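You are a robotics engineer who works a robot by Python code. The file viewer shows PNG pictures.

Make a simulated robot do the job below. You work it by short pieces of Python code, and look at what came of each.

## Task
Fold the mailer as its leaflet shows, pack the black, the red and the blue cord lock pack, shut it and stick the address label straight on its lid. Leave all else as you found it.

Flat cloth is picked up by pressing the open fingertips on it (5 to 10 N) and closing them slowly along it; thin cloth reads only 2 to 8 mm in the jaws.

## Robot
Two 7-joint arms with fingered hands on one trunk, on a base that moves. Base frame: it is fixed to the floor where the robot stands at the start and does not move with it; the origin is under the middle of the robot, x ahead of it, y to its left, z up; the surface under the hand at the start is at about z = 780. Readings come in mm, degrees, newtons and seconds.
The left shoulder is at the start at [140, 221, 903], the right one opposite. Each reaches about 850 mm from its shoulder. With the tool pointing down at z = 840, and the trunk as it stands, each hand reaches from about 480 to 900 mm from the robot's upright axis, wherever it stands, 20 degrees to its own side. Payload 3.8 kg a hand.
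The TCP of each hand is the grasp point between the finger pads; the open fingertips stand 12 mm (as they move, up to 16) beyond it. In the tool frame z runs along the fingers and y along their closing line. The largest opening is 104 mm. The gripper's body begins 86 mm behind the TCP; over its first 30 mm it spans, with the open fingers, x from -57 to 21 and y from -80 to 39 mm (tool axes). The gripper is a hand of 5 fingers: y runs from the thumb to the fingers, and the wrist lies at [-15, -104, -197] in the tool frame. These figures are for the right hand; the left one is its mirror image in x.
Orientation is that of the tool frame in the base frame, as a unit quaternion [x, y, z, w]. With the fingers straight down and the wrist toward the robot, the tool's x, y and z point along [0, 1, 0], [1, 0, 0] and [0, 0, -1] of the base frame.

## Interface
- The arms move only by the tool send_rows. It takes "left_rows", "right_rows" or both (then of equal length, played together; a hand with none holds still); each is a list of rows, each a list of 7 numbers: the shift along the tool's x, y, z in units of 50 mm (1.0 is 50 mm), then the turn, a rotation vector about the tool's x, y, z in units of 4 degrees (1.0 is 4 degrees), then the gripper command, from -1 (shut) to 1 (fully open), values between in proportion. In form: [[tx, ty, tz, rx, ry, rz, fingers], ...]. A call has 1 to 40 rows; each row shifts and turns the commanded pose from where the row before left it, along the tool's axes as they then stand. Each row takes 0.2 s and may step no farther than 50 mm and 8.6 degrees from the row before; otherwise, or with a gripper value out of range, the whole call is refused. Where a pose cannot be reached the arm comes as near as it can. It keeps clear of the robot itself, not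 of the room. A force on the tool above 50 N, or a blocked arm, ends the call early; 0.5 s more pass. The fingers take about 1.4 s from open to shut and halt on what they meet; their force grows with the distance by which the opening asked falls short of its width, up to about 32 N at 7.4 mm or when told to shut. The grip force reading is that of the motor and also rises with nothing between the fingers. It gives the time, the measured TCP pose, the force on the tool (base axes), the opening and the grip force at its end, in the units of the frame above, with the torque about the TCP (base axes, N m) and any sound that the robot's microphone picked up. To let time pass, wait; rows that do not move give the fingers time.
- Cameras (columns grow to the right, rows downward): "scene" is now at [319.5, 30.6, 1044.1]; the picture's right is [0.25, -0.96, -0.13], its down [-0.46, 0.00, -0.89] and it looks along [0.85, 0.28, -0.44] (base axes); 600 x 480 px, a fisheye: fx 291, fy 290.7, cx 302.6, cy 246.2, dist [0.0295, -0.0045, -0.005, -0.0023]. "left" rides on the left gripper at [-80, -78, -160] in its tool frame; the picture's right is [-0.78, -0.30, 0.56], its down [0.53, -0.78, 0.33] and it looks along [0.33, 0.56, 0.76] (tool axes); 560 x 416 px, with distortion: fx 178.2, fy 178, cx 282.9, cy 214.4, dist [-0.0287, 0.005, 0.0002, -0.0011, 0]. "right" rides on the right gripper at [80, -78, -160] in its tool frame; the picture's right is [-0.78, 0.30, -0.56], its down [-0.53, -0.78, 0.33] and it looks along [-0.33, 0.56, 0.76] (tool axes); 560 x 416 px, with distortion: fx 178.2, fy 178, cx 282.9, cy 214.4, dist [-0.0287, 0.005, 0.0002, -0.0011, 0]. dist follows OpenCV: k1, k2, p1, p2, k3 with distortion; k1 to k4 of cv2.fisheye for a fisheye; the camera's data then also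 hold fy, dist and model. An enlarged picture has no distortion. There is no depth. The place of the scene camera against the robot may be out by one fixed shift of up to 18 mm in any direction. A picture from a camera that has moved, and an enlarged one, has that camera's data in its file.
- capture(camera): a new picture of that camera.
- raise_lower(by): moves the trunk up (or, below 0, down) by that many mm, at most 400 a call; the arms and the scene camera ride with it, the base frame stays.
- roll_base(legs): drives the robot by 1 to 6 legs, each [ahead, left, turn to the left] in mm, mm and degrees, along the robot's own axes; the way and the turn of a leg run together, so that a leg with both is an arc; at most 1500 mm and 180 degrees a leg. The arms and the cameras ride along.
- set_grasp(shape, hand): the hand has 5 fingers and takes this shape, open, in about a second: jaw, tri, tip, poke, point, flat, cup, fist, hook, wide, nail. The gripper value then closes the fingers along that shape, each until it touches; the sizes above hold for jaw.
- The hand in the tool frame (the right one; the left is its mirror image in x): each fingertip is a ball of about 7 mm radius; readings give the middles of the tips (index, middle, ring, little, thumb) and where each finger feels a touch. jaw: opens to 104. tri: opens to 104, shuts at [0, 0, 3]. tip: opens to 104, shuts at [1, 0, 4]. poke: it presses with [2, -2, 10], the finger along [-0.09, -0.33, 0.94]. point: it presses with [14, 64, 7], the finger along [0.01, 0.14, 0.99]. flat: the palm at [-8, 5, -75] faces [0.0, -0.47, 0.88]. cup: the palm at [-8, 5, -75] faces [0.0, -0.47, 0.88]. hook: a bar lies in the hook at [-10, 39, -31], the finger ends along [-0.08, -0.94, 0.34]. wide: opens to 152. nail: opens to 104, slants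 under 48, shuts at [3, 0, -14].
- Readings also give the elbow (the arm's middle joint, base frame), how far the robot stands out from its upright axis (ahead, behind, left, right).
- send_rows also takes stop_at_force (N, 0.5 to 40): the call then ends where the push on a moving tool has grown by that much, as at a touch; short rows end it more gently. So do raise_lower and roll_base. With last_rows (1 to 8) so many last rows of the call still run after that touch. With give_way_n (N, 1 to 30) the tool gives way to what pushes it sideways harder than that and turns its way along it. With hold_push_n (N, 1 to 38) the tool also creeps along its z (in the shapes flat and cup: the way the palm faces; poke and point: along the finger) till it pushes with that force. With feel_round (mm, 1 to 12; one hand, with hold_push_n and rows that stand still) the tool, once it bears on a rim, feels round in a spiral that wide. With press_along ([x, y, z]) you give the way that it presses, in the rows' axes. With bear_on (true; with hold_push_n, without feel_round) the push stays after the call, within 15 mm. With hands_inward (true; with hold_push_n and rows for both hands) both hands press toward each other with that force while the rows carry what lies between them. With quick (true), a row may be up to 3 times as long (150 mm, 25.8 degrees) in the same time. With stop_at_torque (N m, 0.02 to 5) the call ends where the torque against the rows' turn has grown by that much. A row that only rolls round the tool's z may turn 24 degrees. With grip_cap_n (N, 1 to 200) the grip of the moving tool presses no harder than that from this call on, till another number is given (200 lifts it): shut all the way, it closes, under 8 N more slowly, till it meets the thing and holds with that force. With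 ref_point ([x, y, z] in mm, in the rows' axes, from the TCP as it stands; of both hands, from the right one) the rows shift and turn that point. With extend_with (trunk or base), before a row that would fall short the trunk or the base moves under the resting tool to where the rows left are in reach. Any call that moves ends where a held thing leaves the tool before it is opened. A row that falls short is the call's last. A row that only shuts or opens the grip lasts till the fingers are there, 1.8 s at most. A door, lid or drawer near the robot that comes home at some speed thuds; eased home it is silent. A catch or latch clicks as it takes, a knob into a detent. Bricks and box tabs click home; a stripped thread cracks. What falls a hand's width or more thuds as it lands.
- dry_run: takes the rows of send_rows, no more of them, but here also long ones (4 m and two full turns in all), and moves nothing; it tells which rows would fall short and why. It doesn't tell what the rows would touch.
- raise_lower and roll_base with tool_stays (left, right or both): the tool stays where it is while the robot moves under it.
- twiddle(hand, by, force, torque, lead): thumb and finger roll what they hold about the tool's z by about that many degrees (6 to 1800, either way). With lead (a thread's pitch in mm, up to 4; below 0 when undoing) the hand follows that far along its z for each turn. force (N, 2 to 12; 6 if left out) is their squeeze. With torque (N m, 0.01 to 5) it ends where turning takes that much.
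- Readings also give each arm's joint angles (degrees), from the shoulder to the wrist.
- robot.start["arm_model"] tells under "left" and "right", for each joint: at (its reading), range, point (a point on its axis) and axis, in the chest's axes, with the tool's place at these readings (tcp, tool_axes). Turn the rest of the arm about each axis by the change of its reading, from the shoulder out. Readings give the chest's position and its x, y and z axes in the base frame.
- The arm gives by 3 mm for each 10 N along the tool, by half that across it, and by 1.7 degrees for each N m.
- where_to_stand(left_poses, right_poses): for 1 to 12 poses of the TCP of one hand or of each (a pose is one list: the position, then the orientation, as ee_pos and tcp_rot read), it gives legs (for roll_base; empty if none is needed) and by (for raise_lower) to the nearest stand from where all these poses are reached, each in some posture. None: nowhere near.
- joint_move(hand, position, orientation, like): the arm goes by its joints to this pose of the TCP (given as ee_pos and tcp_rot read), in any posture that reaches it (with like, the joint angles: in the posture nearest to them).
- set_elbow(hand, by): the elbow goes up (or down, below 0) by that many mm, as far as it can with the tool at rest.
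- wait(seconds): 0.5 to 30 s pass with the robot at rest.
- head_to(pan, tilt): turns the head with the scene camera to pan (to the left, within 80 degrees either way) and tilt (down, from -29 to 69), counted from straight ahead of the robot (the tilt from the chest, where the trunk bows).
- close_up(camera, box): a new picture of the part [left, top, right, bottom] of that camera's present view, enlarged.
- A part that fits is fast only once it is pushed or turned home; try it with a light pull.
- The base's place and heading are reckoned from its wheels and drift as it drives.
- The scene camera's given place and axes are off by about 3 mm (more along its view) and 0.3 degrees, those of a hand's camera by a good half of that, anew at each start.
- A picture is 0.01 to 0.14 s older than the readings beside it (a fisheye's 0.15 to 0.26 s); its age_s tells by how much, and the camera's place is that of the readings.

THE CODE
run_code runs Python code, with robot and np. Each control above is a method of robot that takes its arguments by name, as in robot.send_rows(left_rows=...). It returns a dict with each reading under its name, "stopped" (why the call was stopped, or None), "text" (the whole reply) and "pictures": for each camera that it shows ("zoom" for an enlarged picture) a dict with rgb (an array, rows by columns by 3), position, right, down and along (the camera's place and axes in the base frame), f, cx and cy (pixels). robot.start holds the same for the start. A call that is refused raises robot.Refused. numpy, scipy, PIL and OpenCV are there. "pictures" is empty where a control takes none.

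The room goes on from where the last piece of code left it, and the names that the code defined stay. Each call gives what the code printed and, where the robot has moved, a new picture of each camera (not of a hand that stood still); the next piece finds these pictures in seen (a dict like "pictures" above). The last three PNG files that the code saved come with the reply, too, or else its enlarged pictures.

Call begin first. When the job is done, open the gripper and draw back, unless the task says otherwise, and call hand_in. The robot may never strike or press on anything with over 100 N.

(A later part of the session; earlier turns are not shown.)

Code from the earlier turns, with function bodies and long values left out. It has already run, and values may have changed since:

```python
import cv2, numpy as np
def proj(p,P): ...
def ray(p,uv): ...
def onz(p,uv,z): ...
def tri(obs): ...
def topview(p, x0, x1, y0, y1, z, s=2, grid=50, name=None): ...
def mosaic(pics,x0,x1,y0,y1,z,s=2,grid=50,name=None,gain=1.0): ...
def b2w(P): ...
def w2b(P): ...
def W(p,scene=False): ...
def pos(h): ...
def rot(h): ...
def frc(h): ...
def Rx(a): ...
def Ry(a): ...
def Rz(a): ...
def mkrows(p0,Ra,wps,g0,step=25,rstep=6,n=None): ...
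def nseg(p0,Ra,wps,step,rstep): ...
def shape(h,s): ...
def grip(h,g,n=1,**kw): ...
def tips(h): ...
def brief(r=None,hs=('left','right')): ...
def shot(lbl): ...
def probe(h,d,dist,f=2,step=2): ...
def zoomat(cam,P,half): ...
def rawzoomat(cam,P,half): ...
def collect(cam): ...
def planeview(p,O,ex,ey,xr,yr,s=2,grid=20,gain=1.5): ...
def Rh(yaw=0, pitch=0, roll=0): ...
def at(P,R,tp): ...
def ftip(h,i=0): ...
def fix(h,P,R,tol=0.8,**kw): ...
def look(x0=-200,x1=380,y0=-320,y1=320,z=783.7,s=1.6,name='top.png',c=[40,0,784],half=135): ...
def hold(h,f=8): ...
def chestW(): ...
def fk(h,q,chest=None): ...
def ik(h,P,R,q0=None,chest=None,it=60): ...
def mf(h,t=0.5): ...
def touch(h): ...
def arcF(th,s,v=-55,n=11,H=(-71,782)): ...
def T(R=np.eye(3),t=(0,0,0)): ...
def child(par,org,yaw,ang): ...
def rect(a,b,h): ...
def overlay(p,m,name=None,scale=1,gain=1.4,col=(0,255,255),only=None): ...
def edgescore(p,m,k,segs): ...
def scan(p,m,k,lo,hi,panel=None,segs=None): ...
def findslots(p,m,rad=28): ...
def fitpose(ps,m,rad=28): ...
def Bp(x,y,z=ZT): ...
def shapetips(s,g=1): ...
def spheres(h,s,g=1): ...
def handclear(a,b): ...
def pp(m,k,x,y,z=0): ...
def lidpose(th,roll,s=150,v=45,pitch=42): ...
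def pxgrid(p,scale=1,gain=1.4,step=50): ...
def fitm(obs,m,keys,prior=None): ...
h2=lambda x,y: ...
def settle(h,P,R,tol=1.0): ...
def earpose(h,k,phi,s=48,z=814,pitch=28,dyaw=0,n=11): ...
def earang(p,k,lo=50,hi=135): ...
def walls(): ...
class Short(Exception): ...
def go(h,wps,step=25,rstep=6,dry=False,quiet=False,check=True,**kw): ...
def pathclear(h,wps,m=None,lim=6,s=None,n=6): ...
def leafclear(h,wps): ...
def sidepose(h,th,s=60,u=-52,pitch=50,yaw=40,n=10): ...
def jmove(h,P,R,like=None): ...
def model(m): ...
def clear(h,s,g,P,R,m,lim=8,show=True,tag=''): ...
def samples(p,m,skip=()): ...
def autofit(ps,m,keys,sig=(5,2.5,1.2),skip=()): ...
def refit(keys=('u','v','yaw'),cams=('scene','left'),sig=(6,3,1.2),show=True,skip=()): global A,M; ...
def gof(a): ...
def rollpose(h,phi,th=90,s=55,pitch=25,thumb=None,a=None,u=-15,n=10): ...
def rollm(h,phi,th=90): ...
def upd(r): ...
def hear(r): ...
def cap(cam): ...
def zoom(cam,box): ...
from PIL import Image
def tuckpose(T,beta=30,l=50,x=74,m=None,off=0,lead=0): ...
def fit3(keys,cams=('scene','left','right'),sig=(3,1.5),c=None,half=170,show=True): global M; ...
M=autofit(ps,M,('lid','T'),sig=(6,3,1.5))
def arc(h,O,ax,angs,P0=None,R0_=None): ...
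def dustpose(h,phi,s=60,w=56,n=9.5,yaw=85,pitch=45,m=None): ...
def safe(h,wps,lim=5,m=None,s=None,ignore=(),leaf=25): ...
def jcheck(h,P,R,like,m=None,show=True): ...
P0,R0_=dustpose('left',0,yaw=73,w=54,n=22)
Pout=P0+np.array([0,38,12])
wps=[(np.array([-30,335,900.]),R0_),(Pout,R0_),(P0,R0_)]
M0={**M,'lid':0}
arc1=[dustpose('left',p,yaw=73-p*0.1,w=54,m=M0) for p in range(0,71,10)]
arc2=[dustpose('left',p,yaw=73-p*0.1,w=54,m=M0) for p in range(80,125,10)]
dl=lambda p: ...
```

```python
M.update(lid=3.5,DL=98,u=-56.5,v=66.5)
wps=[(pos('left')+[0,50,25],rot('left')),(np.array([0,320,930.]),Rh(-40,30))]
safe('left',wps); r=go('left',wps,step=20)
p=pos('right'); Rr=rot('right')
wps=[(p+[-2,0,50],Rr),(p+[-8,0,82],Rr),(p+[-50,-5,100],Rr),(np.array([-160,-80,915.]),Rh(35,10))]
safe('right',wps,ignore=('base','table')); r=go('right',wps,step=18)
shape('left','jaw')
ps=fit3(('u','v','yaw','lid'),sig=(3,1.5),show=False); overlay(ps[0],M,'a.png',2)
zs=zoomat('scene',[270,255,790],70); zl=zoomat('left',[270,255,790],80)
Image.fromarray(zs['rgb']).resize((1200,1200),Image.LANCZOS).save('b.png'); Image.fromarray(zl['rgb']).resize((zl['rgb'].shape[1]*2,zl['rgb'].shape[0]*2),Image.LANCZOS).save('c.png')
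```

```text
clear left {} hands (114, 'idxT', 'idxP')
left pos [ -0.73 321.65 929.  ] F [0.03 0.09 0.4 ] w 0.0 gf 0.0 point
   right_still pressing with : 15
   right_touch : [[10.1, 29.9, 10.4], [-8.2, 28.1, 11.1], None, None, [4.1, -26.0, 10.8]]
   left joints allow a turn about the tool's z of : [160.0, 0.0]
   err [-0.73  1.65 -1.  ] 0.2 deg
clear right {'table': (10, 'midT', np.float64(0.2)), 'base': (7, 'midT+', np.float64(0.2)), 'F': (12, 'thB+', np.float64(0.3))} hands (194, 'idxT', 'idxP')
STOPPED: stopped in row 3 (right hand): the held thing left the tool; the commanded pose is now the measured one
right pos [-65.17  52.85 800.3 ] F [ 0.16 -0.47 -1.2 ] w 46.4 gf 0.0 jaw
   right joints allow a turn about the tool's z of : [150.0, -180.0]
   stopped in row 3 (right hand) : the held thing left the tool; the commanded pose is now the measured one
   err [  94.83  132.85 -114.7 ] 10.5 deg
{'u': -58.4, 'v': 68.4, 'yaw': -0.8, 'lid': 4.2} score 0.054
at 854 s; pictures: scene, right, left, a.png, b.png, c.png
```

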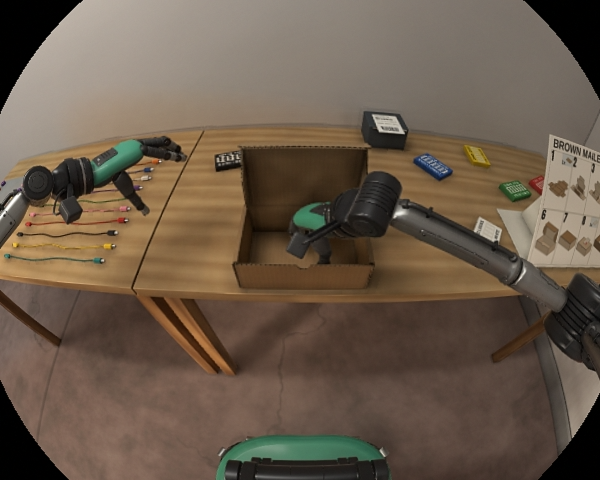

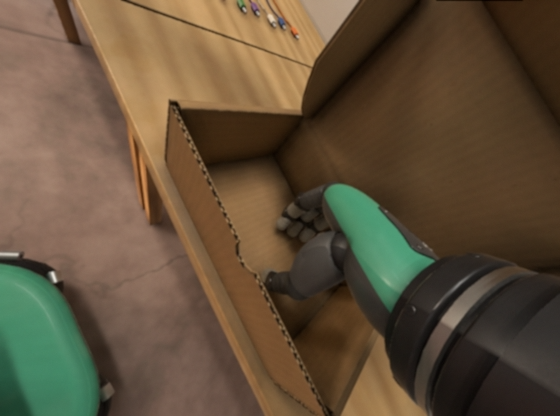

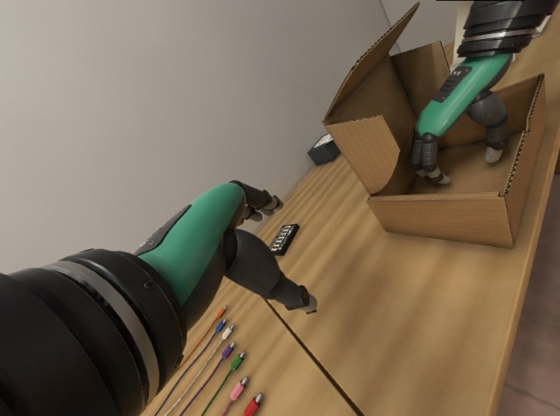

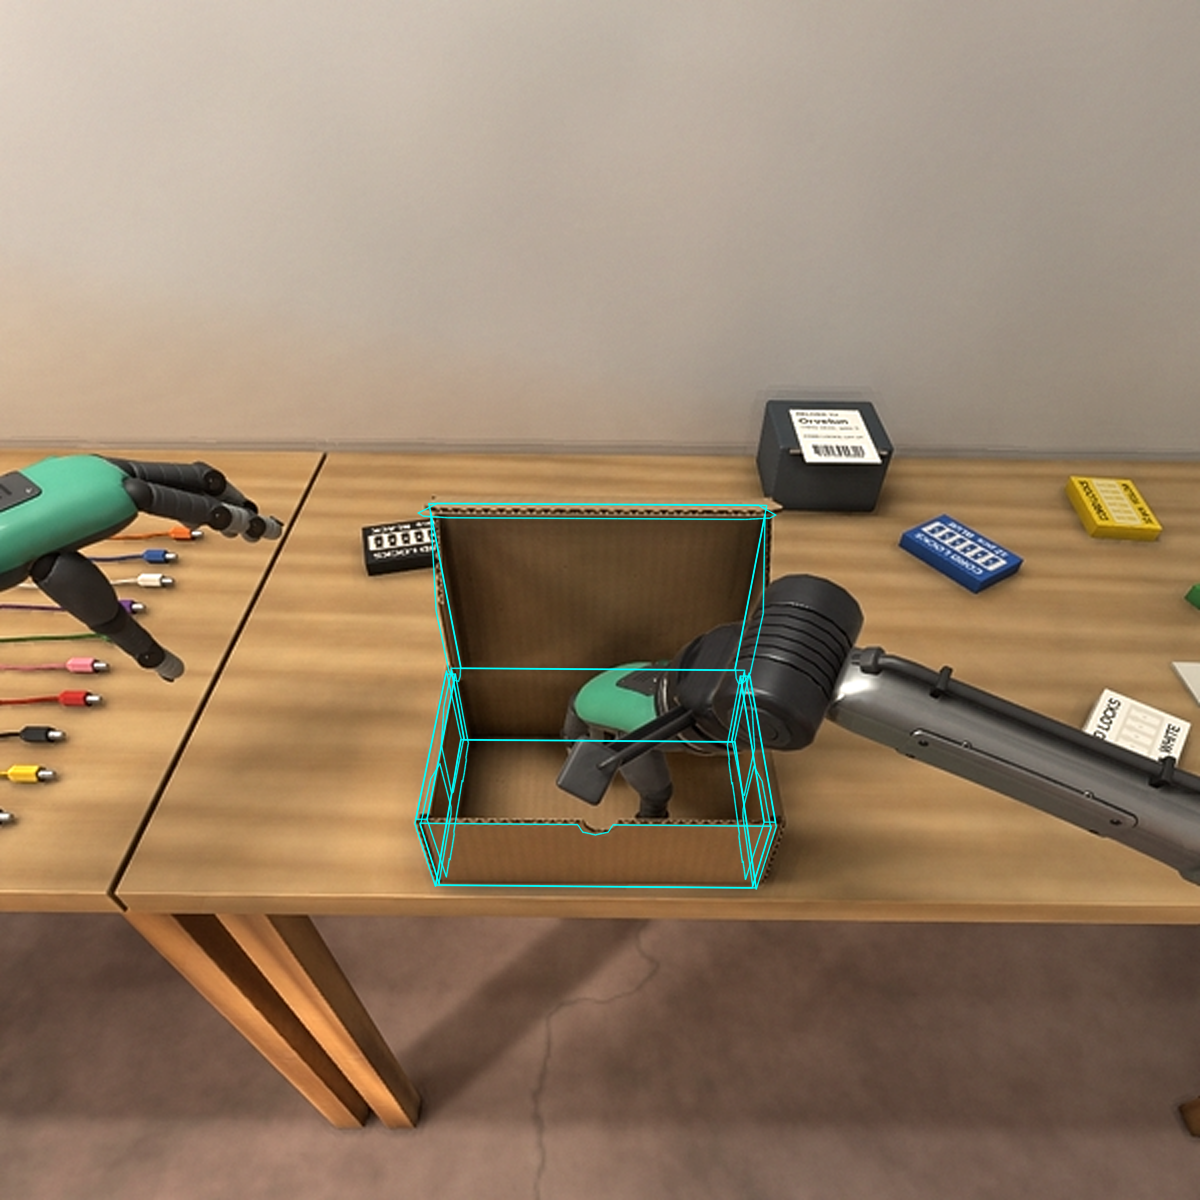

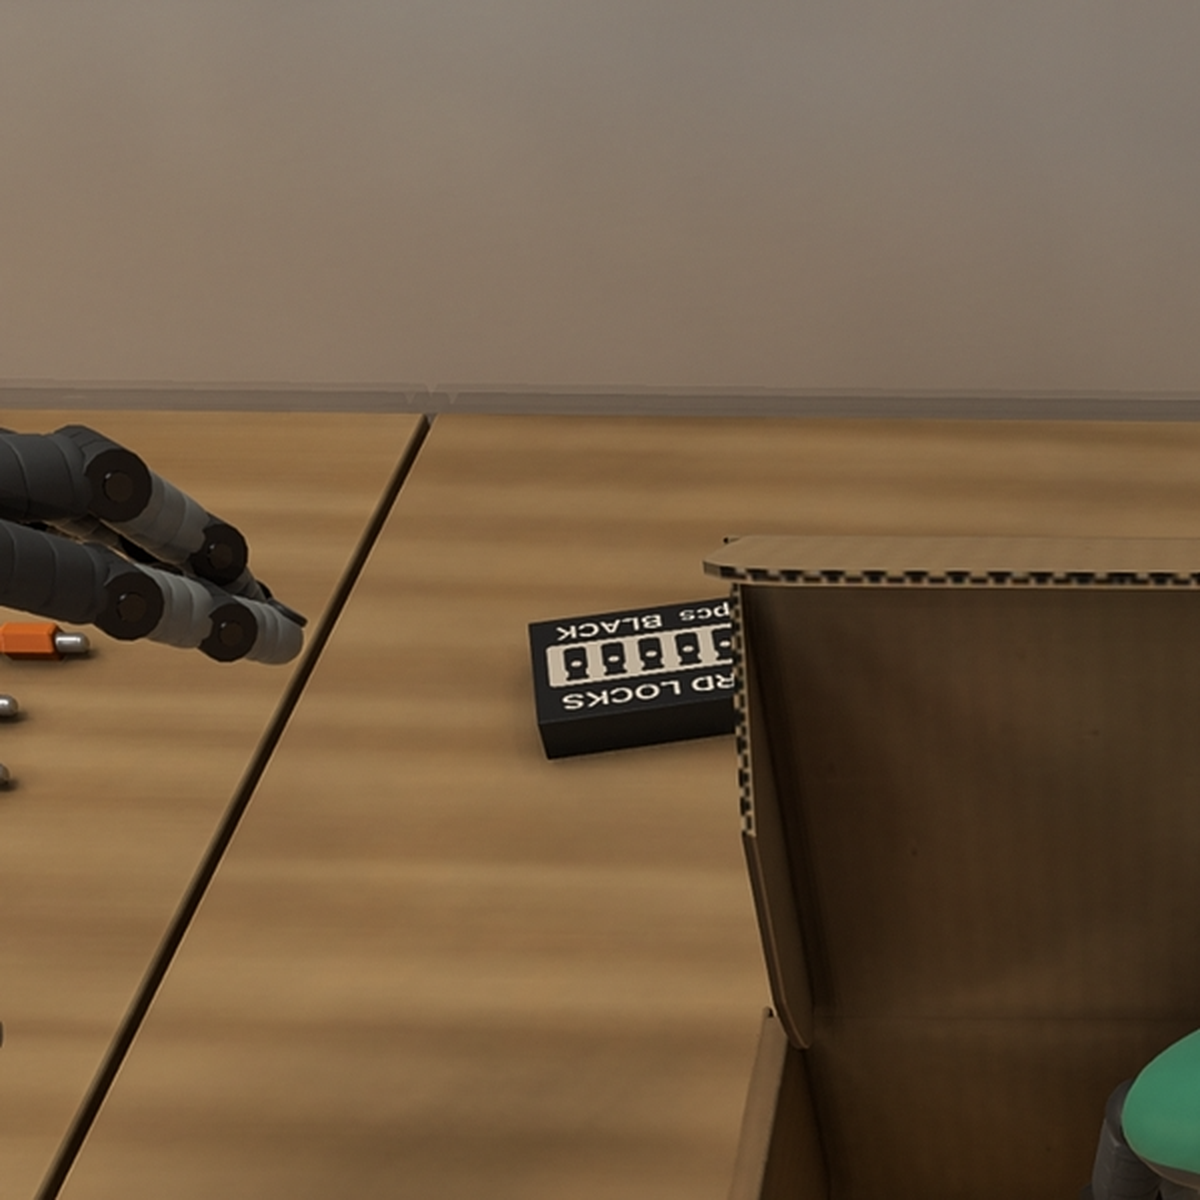

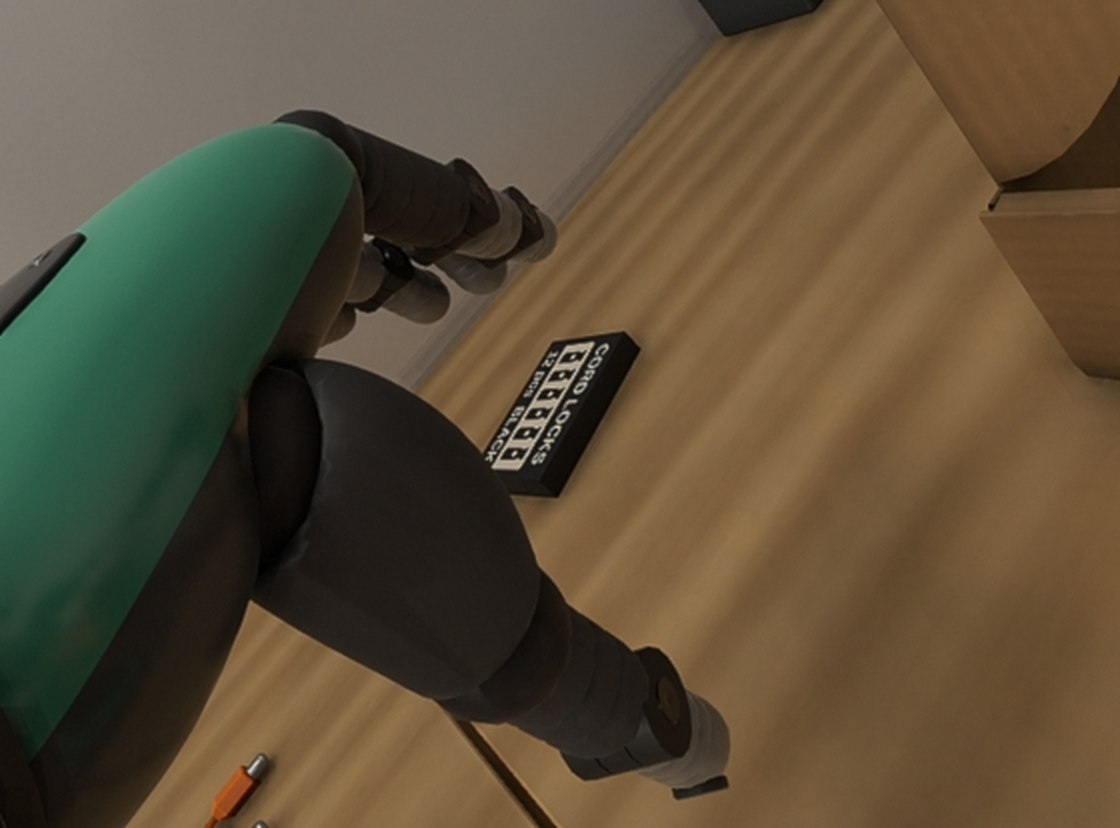

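```python
M.update(u=-58,v=66.5,yaw=-0.8)
wps=[(p+[-3,0,50],Rr),(p+[-9,0,82],Rr),(p+[-50,-5,100],Rr),(np.array([-160,-80,915.]),Rh(35,10))]
safe('right',wps,ignore=('base','table')); r=go('right',wps,step=18)
print('bottom near-left',onz(zs,h2(548,759),780),onz(zl,h2(557,497),780))
print('bottom near-right',onz(zl,h2(641,349),780))
print('top near-left',tri([(zs,h2(539,723)),(zl,h2(540,481))]))
for z in (796,800,804):
    print(z,onz(zs,h2(539,723),z),onz(zs,h2(528,624),z),onz(zl,h2(540,481),z),onz(zl,h2(624,331),z),onz(zl,h2(553,341),z))
```

```text
clear right {} hands (202, 'idxT', 'idxP')
right pos [-158.85  -77.02  916.2 ] F [ 0.16 -0.47  1.1 ] w 46.4 gf 0.1 jaw
   right joints allow a turn about the tool's z of : [0.0, -210.0]
   err [1.15 2.98 1.2 ] 0.2 deg
bottom near-left [[236.12 298.14 780.  ]] [[232.54 295.98 780.  ]]
bottom near-right [[255.1  199.93 780.  ]]
top near-left (array([232.32, 296.37, 795.79]), [1.8, 1.8])
796 [[235.13 297.33 796.  ]] [[298.42 313.91 796.  ]] [[228.51 296.52 796.  ]] [[254.46 200.38 796.  ]] [[316.72 215.58 796.  ]]
800 [[229.33 295.22 800.  ]] [[292.03 311.64 800.  ]] [[221.77 297.54 800.  ]] [[247.27 203.05 800.  ]] [[308.47 217.99 800.  ]]
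804 [[223.53 293.1  804.  ]] [[285.65 309.38 804.  ]] [[215.03 298.57 804.  ]] [[240.09 205.72 804.  ]] [[300.21 220.4  804.  ]]
at 859 s; pictures: scene, right
```

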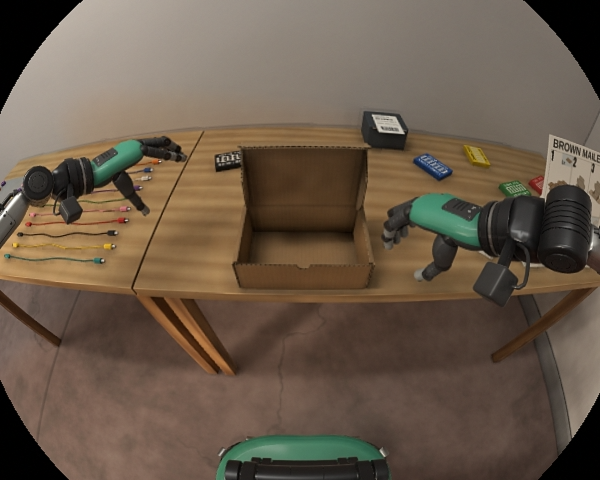

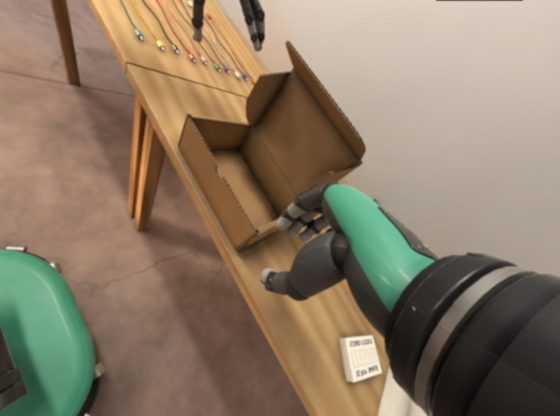

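```python
wps=[(np.array([-130,-190,925.]),Rh(30,18))]
safe('right',wps); leafclear('right',wps); r=go('right',wps)
r=go('left',[(np.array([10,300,900.]),Rh(5,5),gof(52))])
r=upd(robot.roll_base(legs=[[140,0,0]])); print(r['text'][:1500])
print(pos('left'),pos('right'))
```

```text
clear right {} hands (364, 'idxT', 'idxP')
leaflet clearance [234] elbow [-537. -447. 1156.]
right pos [-130.22 -194.36  922.1 ] F [ 0.13 -0.57 -0.6 ] w 46.6 gf 0.0 jaw
   right joints allow a turn about the tool's z of : [0.0, 0.0]
   err [-0.22 -4.36 -2.9 ] 0.3 deg
left pos [  9.82 298.85 900.9 ] F [-0.79 -0.16 -0.3 ] w 89.9 gf 0.0 jaw
   left joints allow a turn about the tool's z of : [190.0, -140.0]
   err [-0.18 -1.15  0.9 ] 0.4 deg
t: 867.1
left_ee_pos: [571.8, 573.2, 899.9]
left_tcp_rot: [0.547, 0.836, 0.038, 0.023]
left_contact_force: [0.4, 0.5, -0.9]
left_torque: [-0.02, 0.0, -0.01]
left_grip_width: 89.7
left_gripper_force: 0.1
left_shape: jaw
left_fingertips: [[-6.4, 52.0, 4.5], [10.0, 52.7, 3.9], [26.8, 52.1, 0.7], [42.4, 50.1, -16.1], [-0.1, -52.8, 3.5]]
left_joint angles: [59.0, 52.5, -43.7, 109.6, 39.1, -79.0, 47.2]
left_elbow: [155.7, 650.1, 1000.5]
right_ee_pos: [595.0, 60.9, 922.2]
right_tcp_rot: [0.35, 0.924, 0.145, 0.053]
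right_contact_force: [0.4, 0.0, 0.5]
right_torque: [-0.01, 0.03, 0.03]
right_grip_width: 46.6
right_gripper_force: 0.0
right_shape: jaw
right_fingertips: [[6.2, 28.8, 4.5], [-9.9, 29.9, 3.1], [-28.2, 30.6, -0.1], [-43.2, 32.5, -11.8], [-0.5, -31.1, 3.2]]
right_joint angles: [54.9, 103.2, -54.3, 135.7, 78.5, -22.7, 14.0]
right_elbow: [289.2, -307.5, 1154.5]
trunk travel left (down, up): [-192.0, 264.0]
robot x, y, heading: [86.0, 162.5, 18.5]
stands out: [661.0, 372.0, 520.0, 582.0]
chest position: [108.2, 168.6, 1116.8]
chest axes: [[0.9329, 0.31, -0.1835], [-0.3153, 0.949, 0.0], [0.1742, 0.0578, 0.983]]
head pan, tilt: [0.0, 40.1]
[148.61 300.42 899.9 ] [   8.92 -193.01  922.2 ]
at 867 s; pictures: scene, right, left
```

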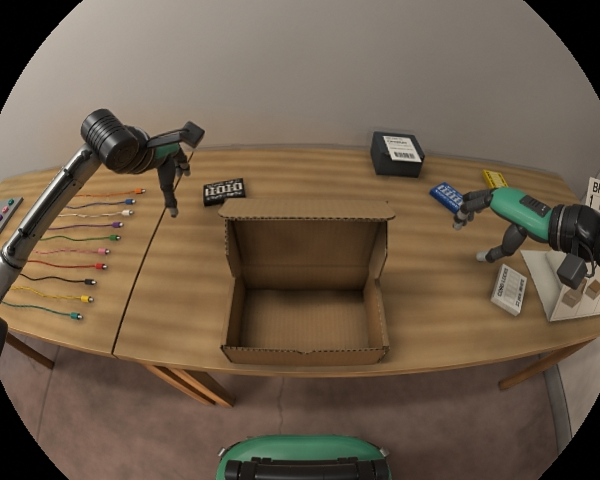

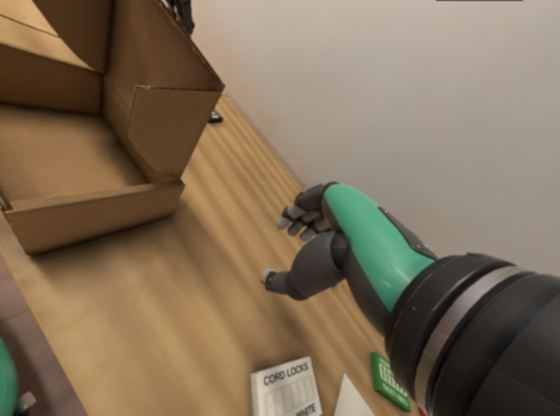

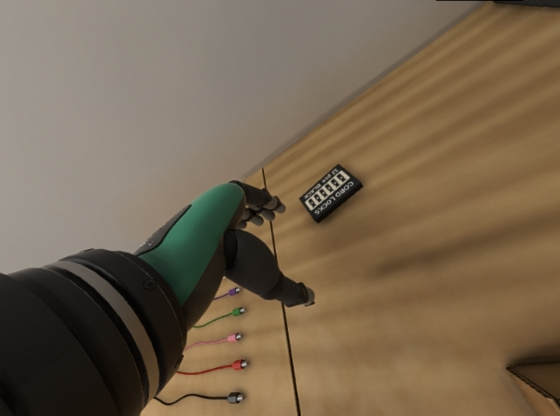

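```python
from scipy.ndimage import map_coordinates
from scipy.optimize import minimize
PD=[65,99,15.5]
def cub(k):
    d=k.get('d',PD); R=Rz(k['yaw']); z0=k.get('z',780)
    return np.array([[k['u'],k['v'],z0]+R@[sx*d[0]/2,sy*d[1]/2,zz] for zz in (0,d[2]) for sx,sy in((-1,-1),(1,-1),(1,1),(-1,1))])
def cubedges(k,p):
    C=cub(k); c=C.mean(0); E=[(4+i,4+(i+1)%4) for i in range(4)]; vis=[]
    for i in range(4):
        j=(i+1)%4; mid=(C[i]+C[j])/2; n=mid-c; n[2]=0; vis.append(n@(p['position']-mid)>0)
        if vis[-1]: E.append((i,j))
    for i in range(4):
        if vis[i] or vis[i-1]: E.append((i,i+4))
    return E
def drawcub(p,ks,name,scale=2,gain=1.3):
    im=pxgrid(p,scale,gain)
    for k in ks:
        C=cub(k)
        for a,b in cubedges(k,p):
            uv=(proj(p,np.linspace(C[a],C[b],8))+0.5)*scale-0.5; cv2.polylines(im,[np.int32(uv*16)],False,(0,255,255),1,cv2.LINE_AA,4)
    Image.fromarray(im).save(name)
def fitcub(ps,k,dims=False,sig=(4,2,0.8)):
    k=dict(k); k.setdefault('d',list(PD))
    for sg in sig:
        data=[]
        for p in ps:
            ppm=p['f']/np.linalg.norm(p['position']-[k['u'],k['v'],790]); g=cv2.GaussianBlur(np.log(p['rgb'].astype(np.float32)+15),(0,0),0.8)
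            # outline against the table: colour distance from the wood tone
            e=np.sqrt((cv2.Sobel(g,5,1,0)**2+cv2.Sobel(g,5,0,1)**2).sum(-1)); e=np.minimum(e,1.0)
            e=cv2.GaussianBlur(e,(0,0),sg*ppm)-cv2.GaussianBlur(e,(0,0),3*sg*ppm); data.append((p,e))
        def mk(x): return {**k,'u':k['u']+x[0],'v':k['v']+x[1],'yaw':k['yaw']+x[2],'d':list(np.array(k['d'])+(x[3:6] if dims else 0))}
        def f(x):
            kk=mk(x); C=cub(kk); s=0
            for p,e in data:
                uv=proj(p,C).astype(np.float32); H=cv2.convexHull(uv)[:,0]; pts=np.vstack([np.linspace(a,b,14)[1:-1] for a,b in zip(H,np.roll(H,1,0))]); w=np.repeat(np.linalg.norm(H-np.roll(H,1,0),axis=1),12)
                s+=(map_coordinates(e,pts.T[::-1],order=1,mode='nearest')*w).sum()/w.sum()
            return -s
        n=6 if dims else 3; x0=np.zeros(n); r=minimize(f,x0,method='Nelder-Mead',options={'initial_simplex':np.vstack([x0,np.eye(n)*sg]),'xatol':0.1,'fatol':1e-5}); k=mk(r.x)
    print({a:(np.round(b,1).tolist()) for a,b in k.items()},round(-r.fun,3)); return k
KB={'u':276,'v':256.5,'yaw':13.5}
zs=zoomat('scene',[276,256,790],70); zl=zoomat('left',[276,256,790],80)
fitcub([zs],KB,sig=(2,0.8)); fitcub([zl],KB,sig=(2,0.8)); KB=fitcub([zs,zl],KB,dims=True,sig=(2,0.8))
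drawcub(zs,[KB],'a.png'); drawcub(zl,[KB],'b.png')
pm=fit3(('u','v','yaw','lid'),cams=('scene','right'),show=False); overlay(pm[0],M,'c.png',2)
```

```text
{'u': 275.8, 'v': 257.0, 'yaw': 13.9, 'd': [65.0, 99.0, 15.5]} 0.189
{'u': 274.4, 'v': 257.2, 'yaw': 14.1, 'd': [65.0, 99.0, 15.5]} 0.256
{'u': 274.0, 'v': 256.8, 'yaw': 13.8, 'd': [64.3, 98.9, 17.0]} 0.45
{'u': -58.4, 'v': 66.2, 'yaw': -0.4, 'lid': 3.5} score 0.060
at 867 s; pictures: a.png, b.png, c.png
```

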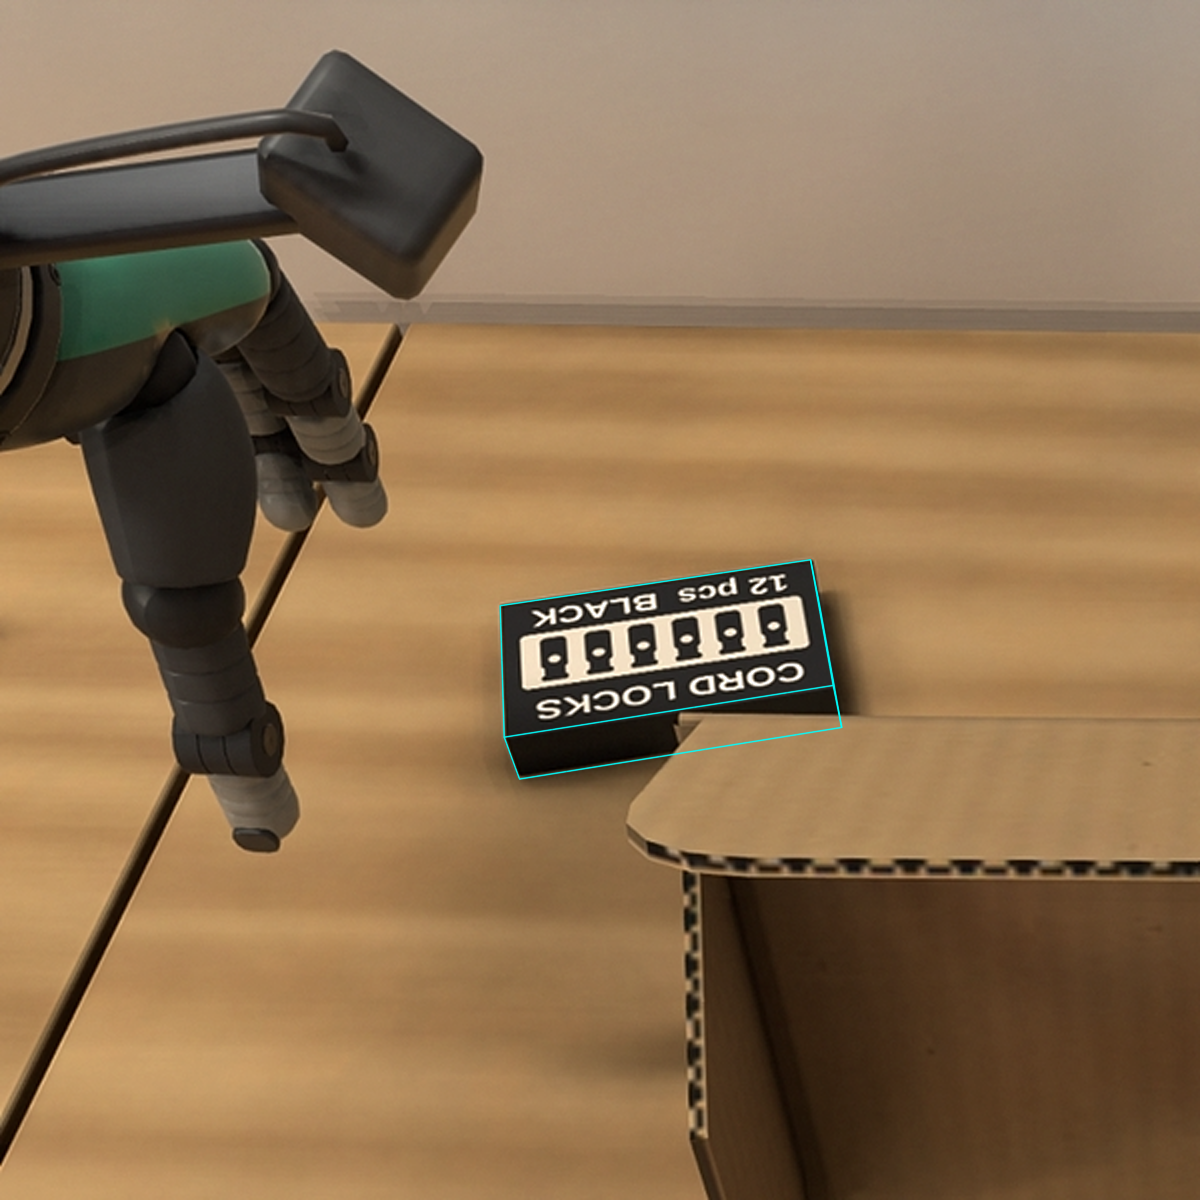

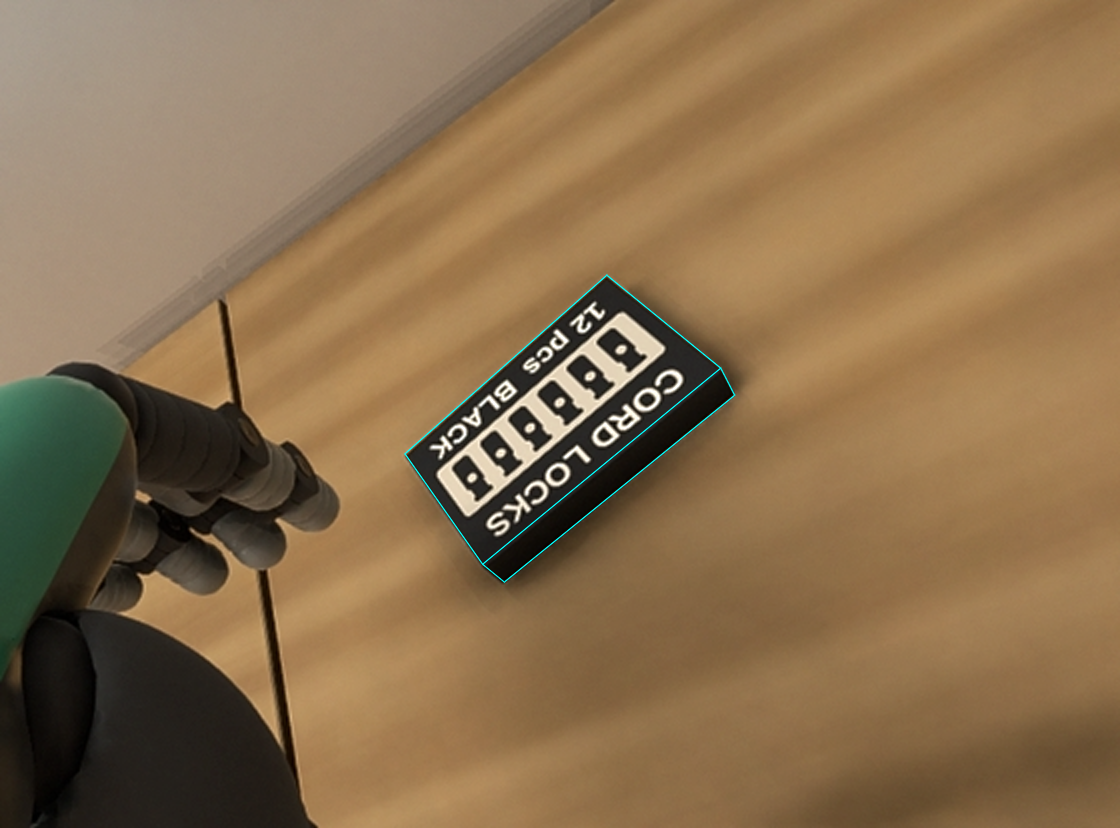

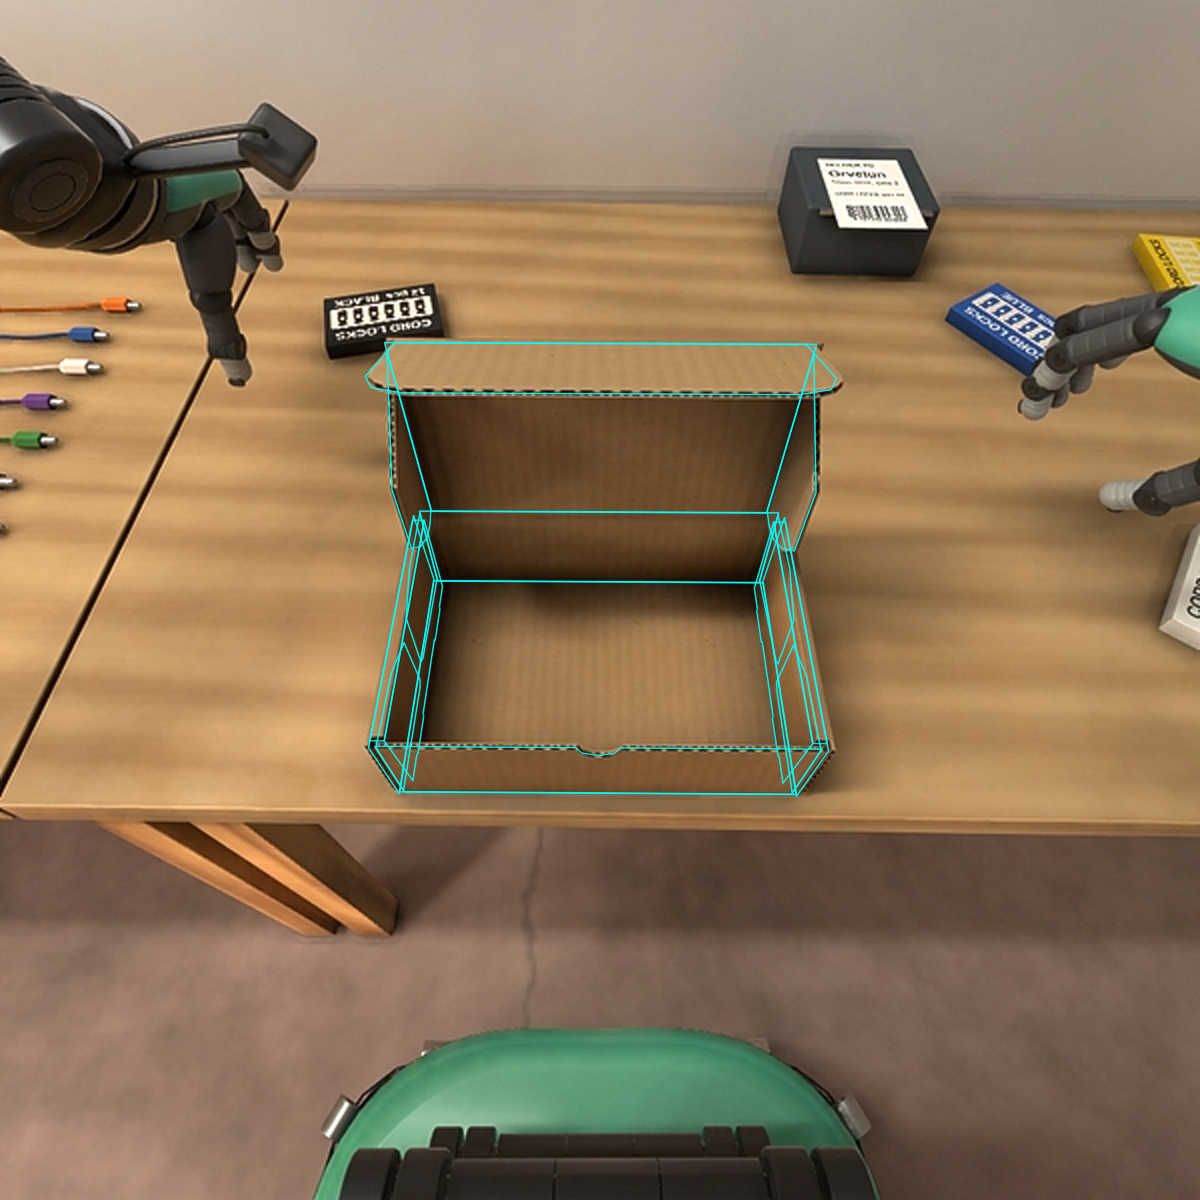

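```python
PD=[64.5,99,17]; M.update(v=65.8)
def armclear(h,wps,m=None):
    F,PP=model(M if m is None else m); pts_=np.vstack([np.linspace(a,b,6) for k in ('lid','T','DL','DR') for a,b in zip(PP[k],np.roll(PP[k],1,0))]); q=None; out=[]
    for w in wps:
        q,e1,e2,pts=ik(h,np.array(w[0],float),w[1],q); fa=np.linspace(pts[3],pts[5],14); out.append(round(np.linalg.norm(fa[:,None]-pts_[None],axis=2).min()-45))
    print('forearm-lid clearance',out); return min(out)
sx={'left':1,'right':-1}
Rg=Rh(KB['yaw'],0); Pg=np.array([274.5,257,793.])-Rg[:,0]*3
wps=[(Pg+[0,0,60],Rg,gof(50)),(Pg+[0,0,6],Rg)]
safe('left',wps,ignore=('table',)); armclear('left',wps)
r=go('left',wps[:1]); settle('left',*wps[0][:2])
r=go('left',wps[1:],step=10,stop_at_force=3)
zl=zoomat('left',[276,256,790],80); drawcub(zl,[KB],'b.png')
print(tips('left'))
for z in (797,814,831): clear('left','jaw',gof(47),Bp(8,0,z),Rh(M['yaw'],0),M,lim=25,tag=str(z))
```

```text
clear left {'table': (8, 'midT', np.float64(2.0))} hands (339, 'cam', 'idxP')
forearm-lid clearance [96, 86]
left pos [271.37 253.79 854.2 ] F [ 0.38 -0.76  0.1 ] w 86.0 gf 0.1 jaw
   left joints allow a turn about the tool's z of : [70.0, -50.0]
   err [-3.85 -0.29  1.2 ] 0.2 deg
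left pos [277.19 253.23 797.5 ] F [-0.44  0.25 -0.2 ] w 86.0 gf 0.1 jaw
   left joints allow a turn about the tool's z of : [60.0, -50.0]
   err [ 1.97 -0.86 -1.5 ] 0.2 deg
[[327.53 259.15 793.68]
 [323.36 276.04 794.03]
 [319.92 292.51 797.48]
 [314.97 305.54 812.55]
 [226.58 241.25 794.44]]
797 table:midT 6 base:midT+ 2 F:thM+ 18 B:idxP+ 5 lid:idxP+ 16
814 table:midT 22 base:midT+ 19 F:thM+ 18 B:idxP+ 6 lid:idxP+ 9
831 F:thM+ 18 B:idxM+ 7 lid:idxP+ 7
at 873 s; pictures: scene, left, b.png
```

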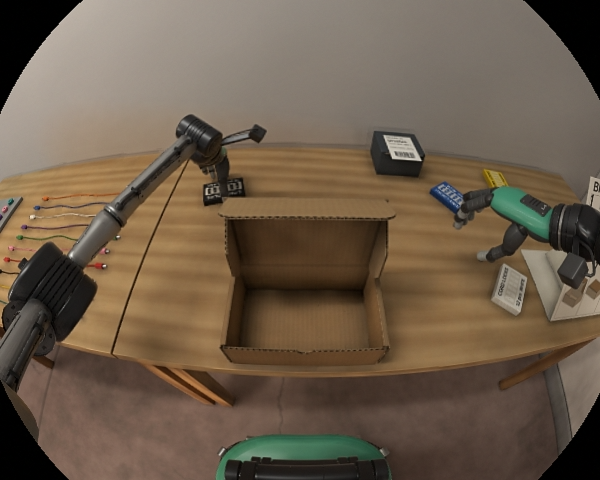

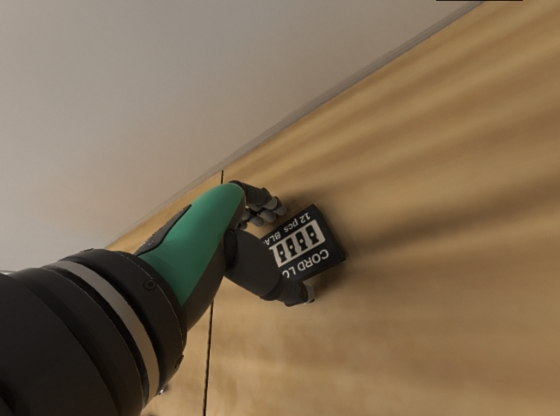

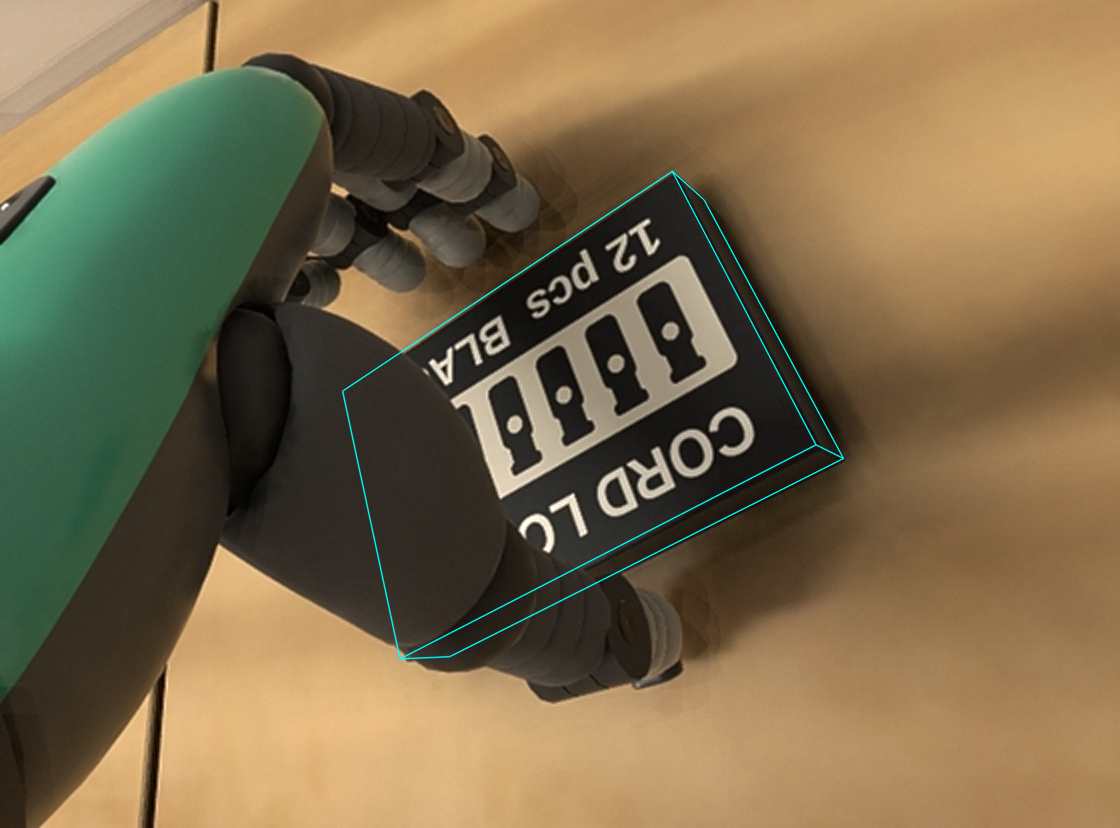

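```python
r=go('left',[(pos('left')+[-1.5,0,-4.5],None)],step=2,stop_at_force=2)
r=grip('left',-1,8,grip_cap_n=14); brief(r,('left',))
print(tips('left'))
Pgr=pos('left').copy()
r=go('left',[(pos('left')+[0,0,30],None)],step=8)
print(mf('left',1))
zl=zoomat('left',[276,256,820],80); zs=zoomat('scene',[276,256,820],70)
k=fitcub([zl,zs],{**KB,'z':780+pos('left')[2]-Pgr[2]},sig=(2,0.8)); drawcub(zl,[k],'b.png'); drawcub(zs,[k],'a.png')
```

```text
left pos [275.44 254.65 793.3 ] F [-0.06 -0.51  0.3 ] w 86.0 gf 0.0 jaw
   left joints allow a turn about the tool's z of : [60.0, -50.0]
   err [-0.24  1.42  0.3 ] 0.0 deg
left pos [275.44 254.65 793.4 ] F [-0.16  0.47 -0.9 ] w 59.3 gf 13.9 jaw
   left_mean force : [0.07, -0.09, 0.01]
   left_touch : [[-6.6, 33.3, 3.9], [10.6, 33.1, 4.2], [26.9, 32.9, 0.9], None, [-0.4, -32.0, 2.6]]
   right_mean force : [-0.08, 0.04, 0.05]
   left joints allow a turn about the tool's z of : [60.0, -50.0]
[[314.8  257.54 789.14]
 [309.4  274.85 789.56]
 [305.73 290.55 793.08]
 [302.07 305.36 805.22]
 [239.6  245.48 790.89]]
left pos [274.24 255.15 823.7 ] F [-0.41 -0.28 -0.8 ] w 59.3 gf 14.1 jaw
   left_touch : [[-6.0, 33.9, 4.5], [10.8, 33.0, 4.4], [27.0, 33.2, 0.2], None, [0.2, -32.6, 3.3]]
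   left joints allow a turn about the tool's z of : [70.0, -50.0]
   err [-1.2   0.51  0.3 ] 0.0 deg
[-0.15 -0.17 -0.3 ]
{'u': 275.9, 'v': 258.4, 'yaw': 14.2, 'd': [64.3, 98.9, 17.0], 'z': 810.5} 0.274
at 879 s; pictures: scene, left, b.png, a.png
```

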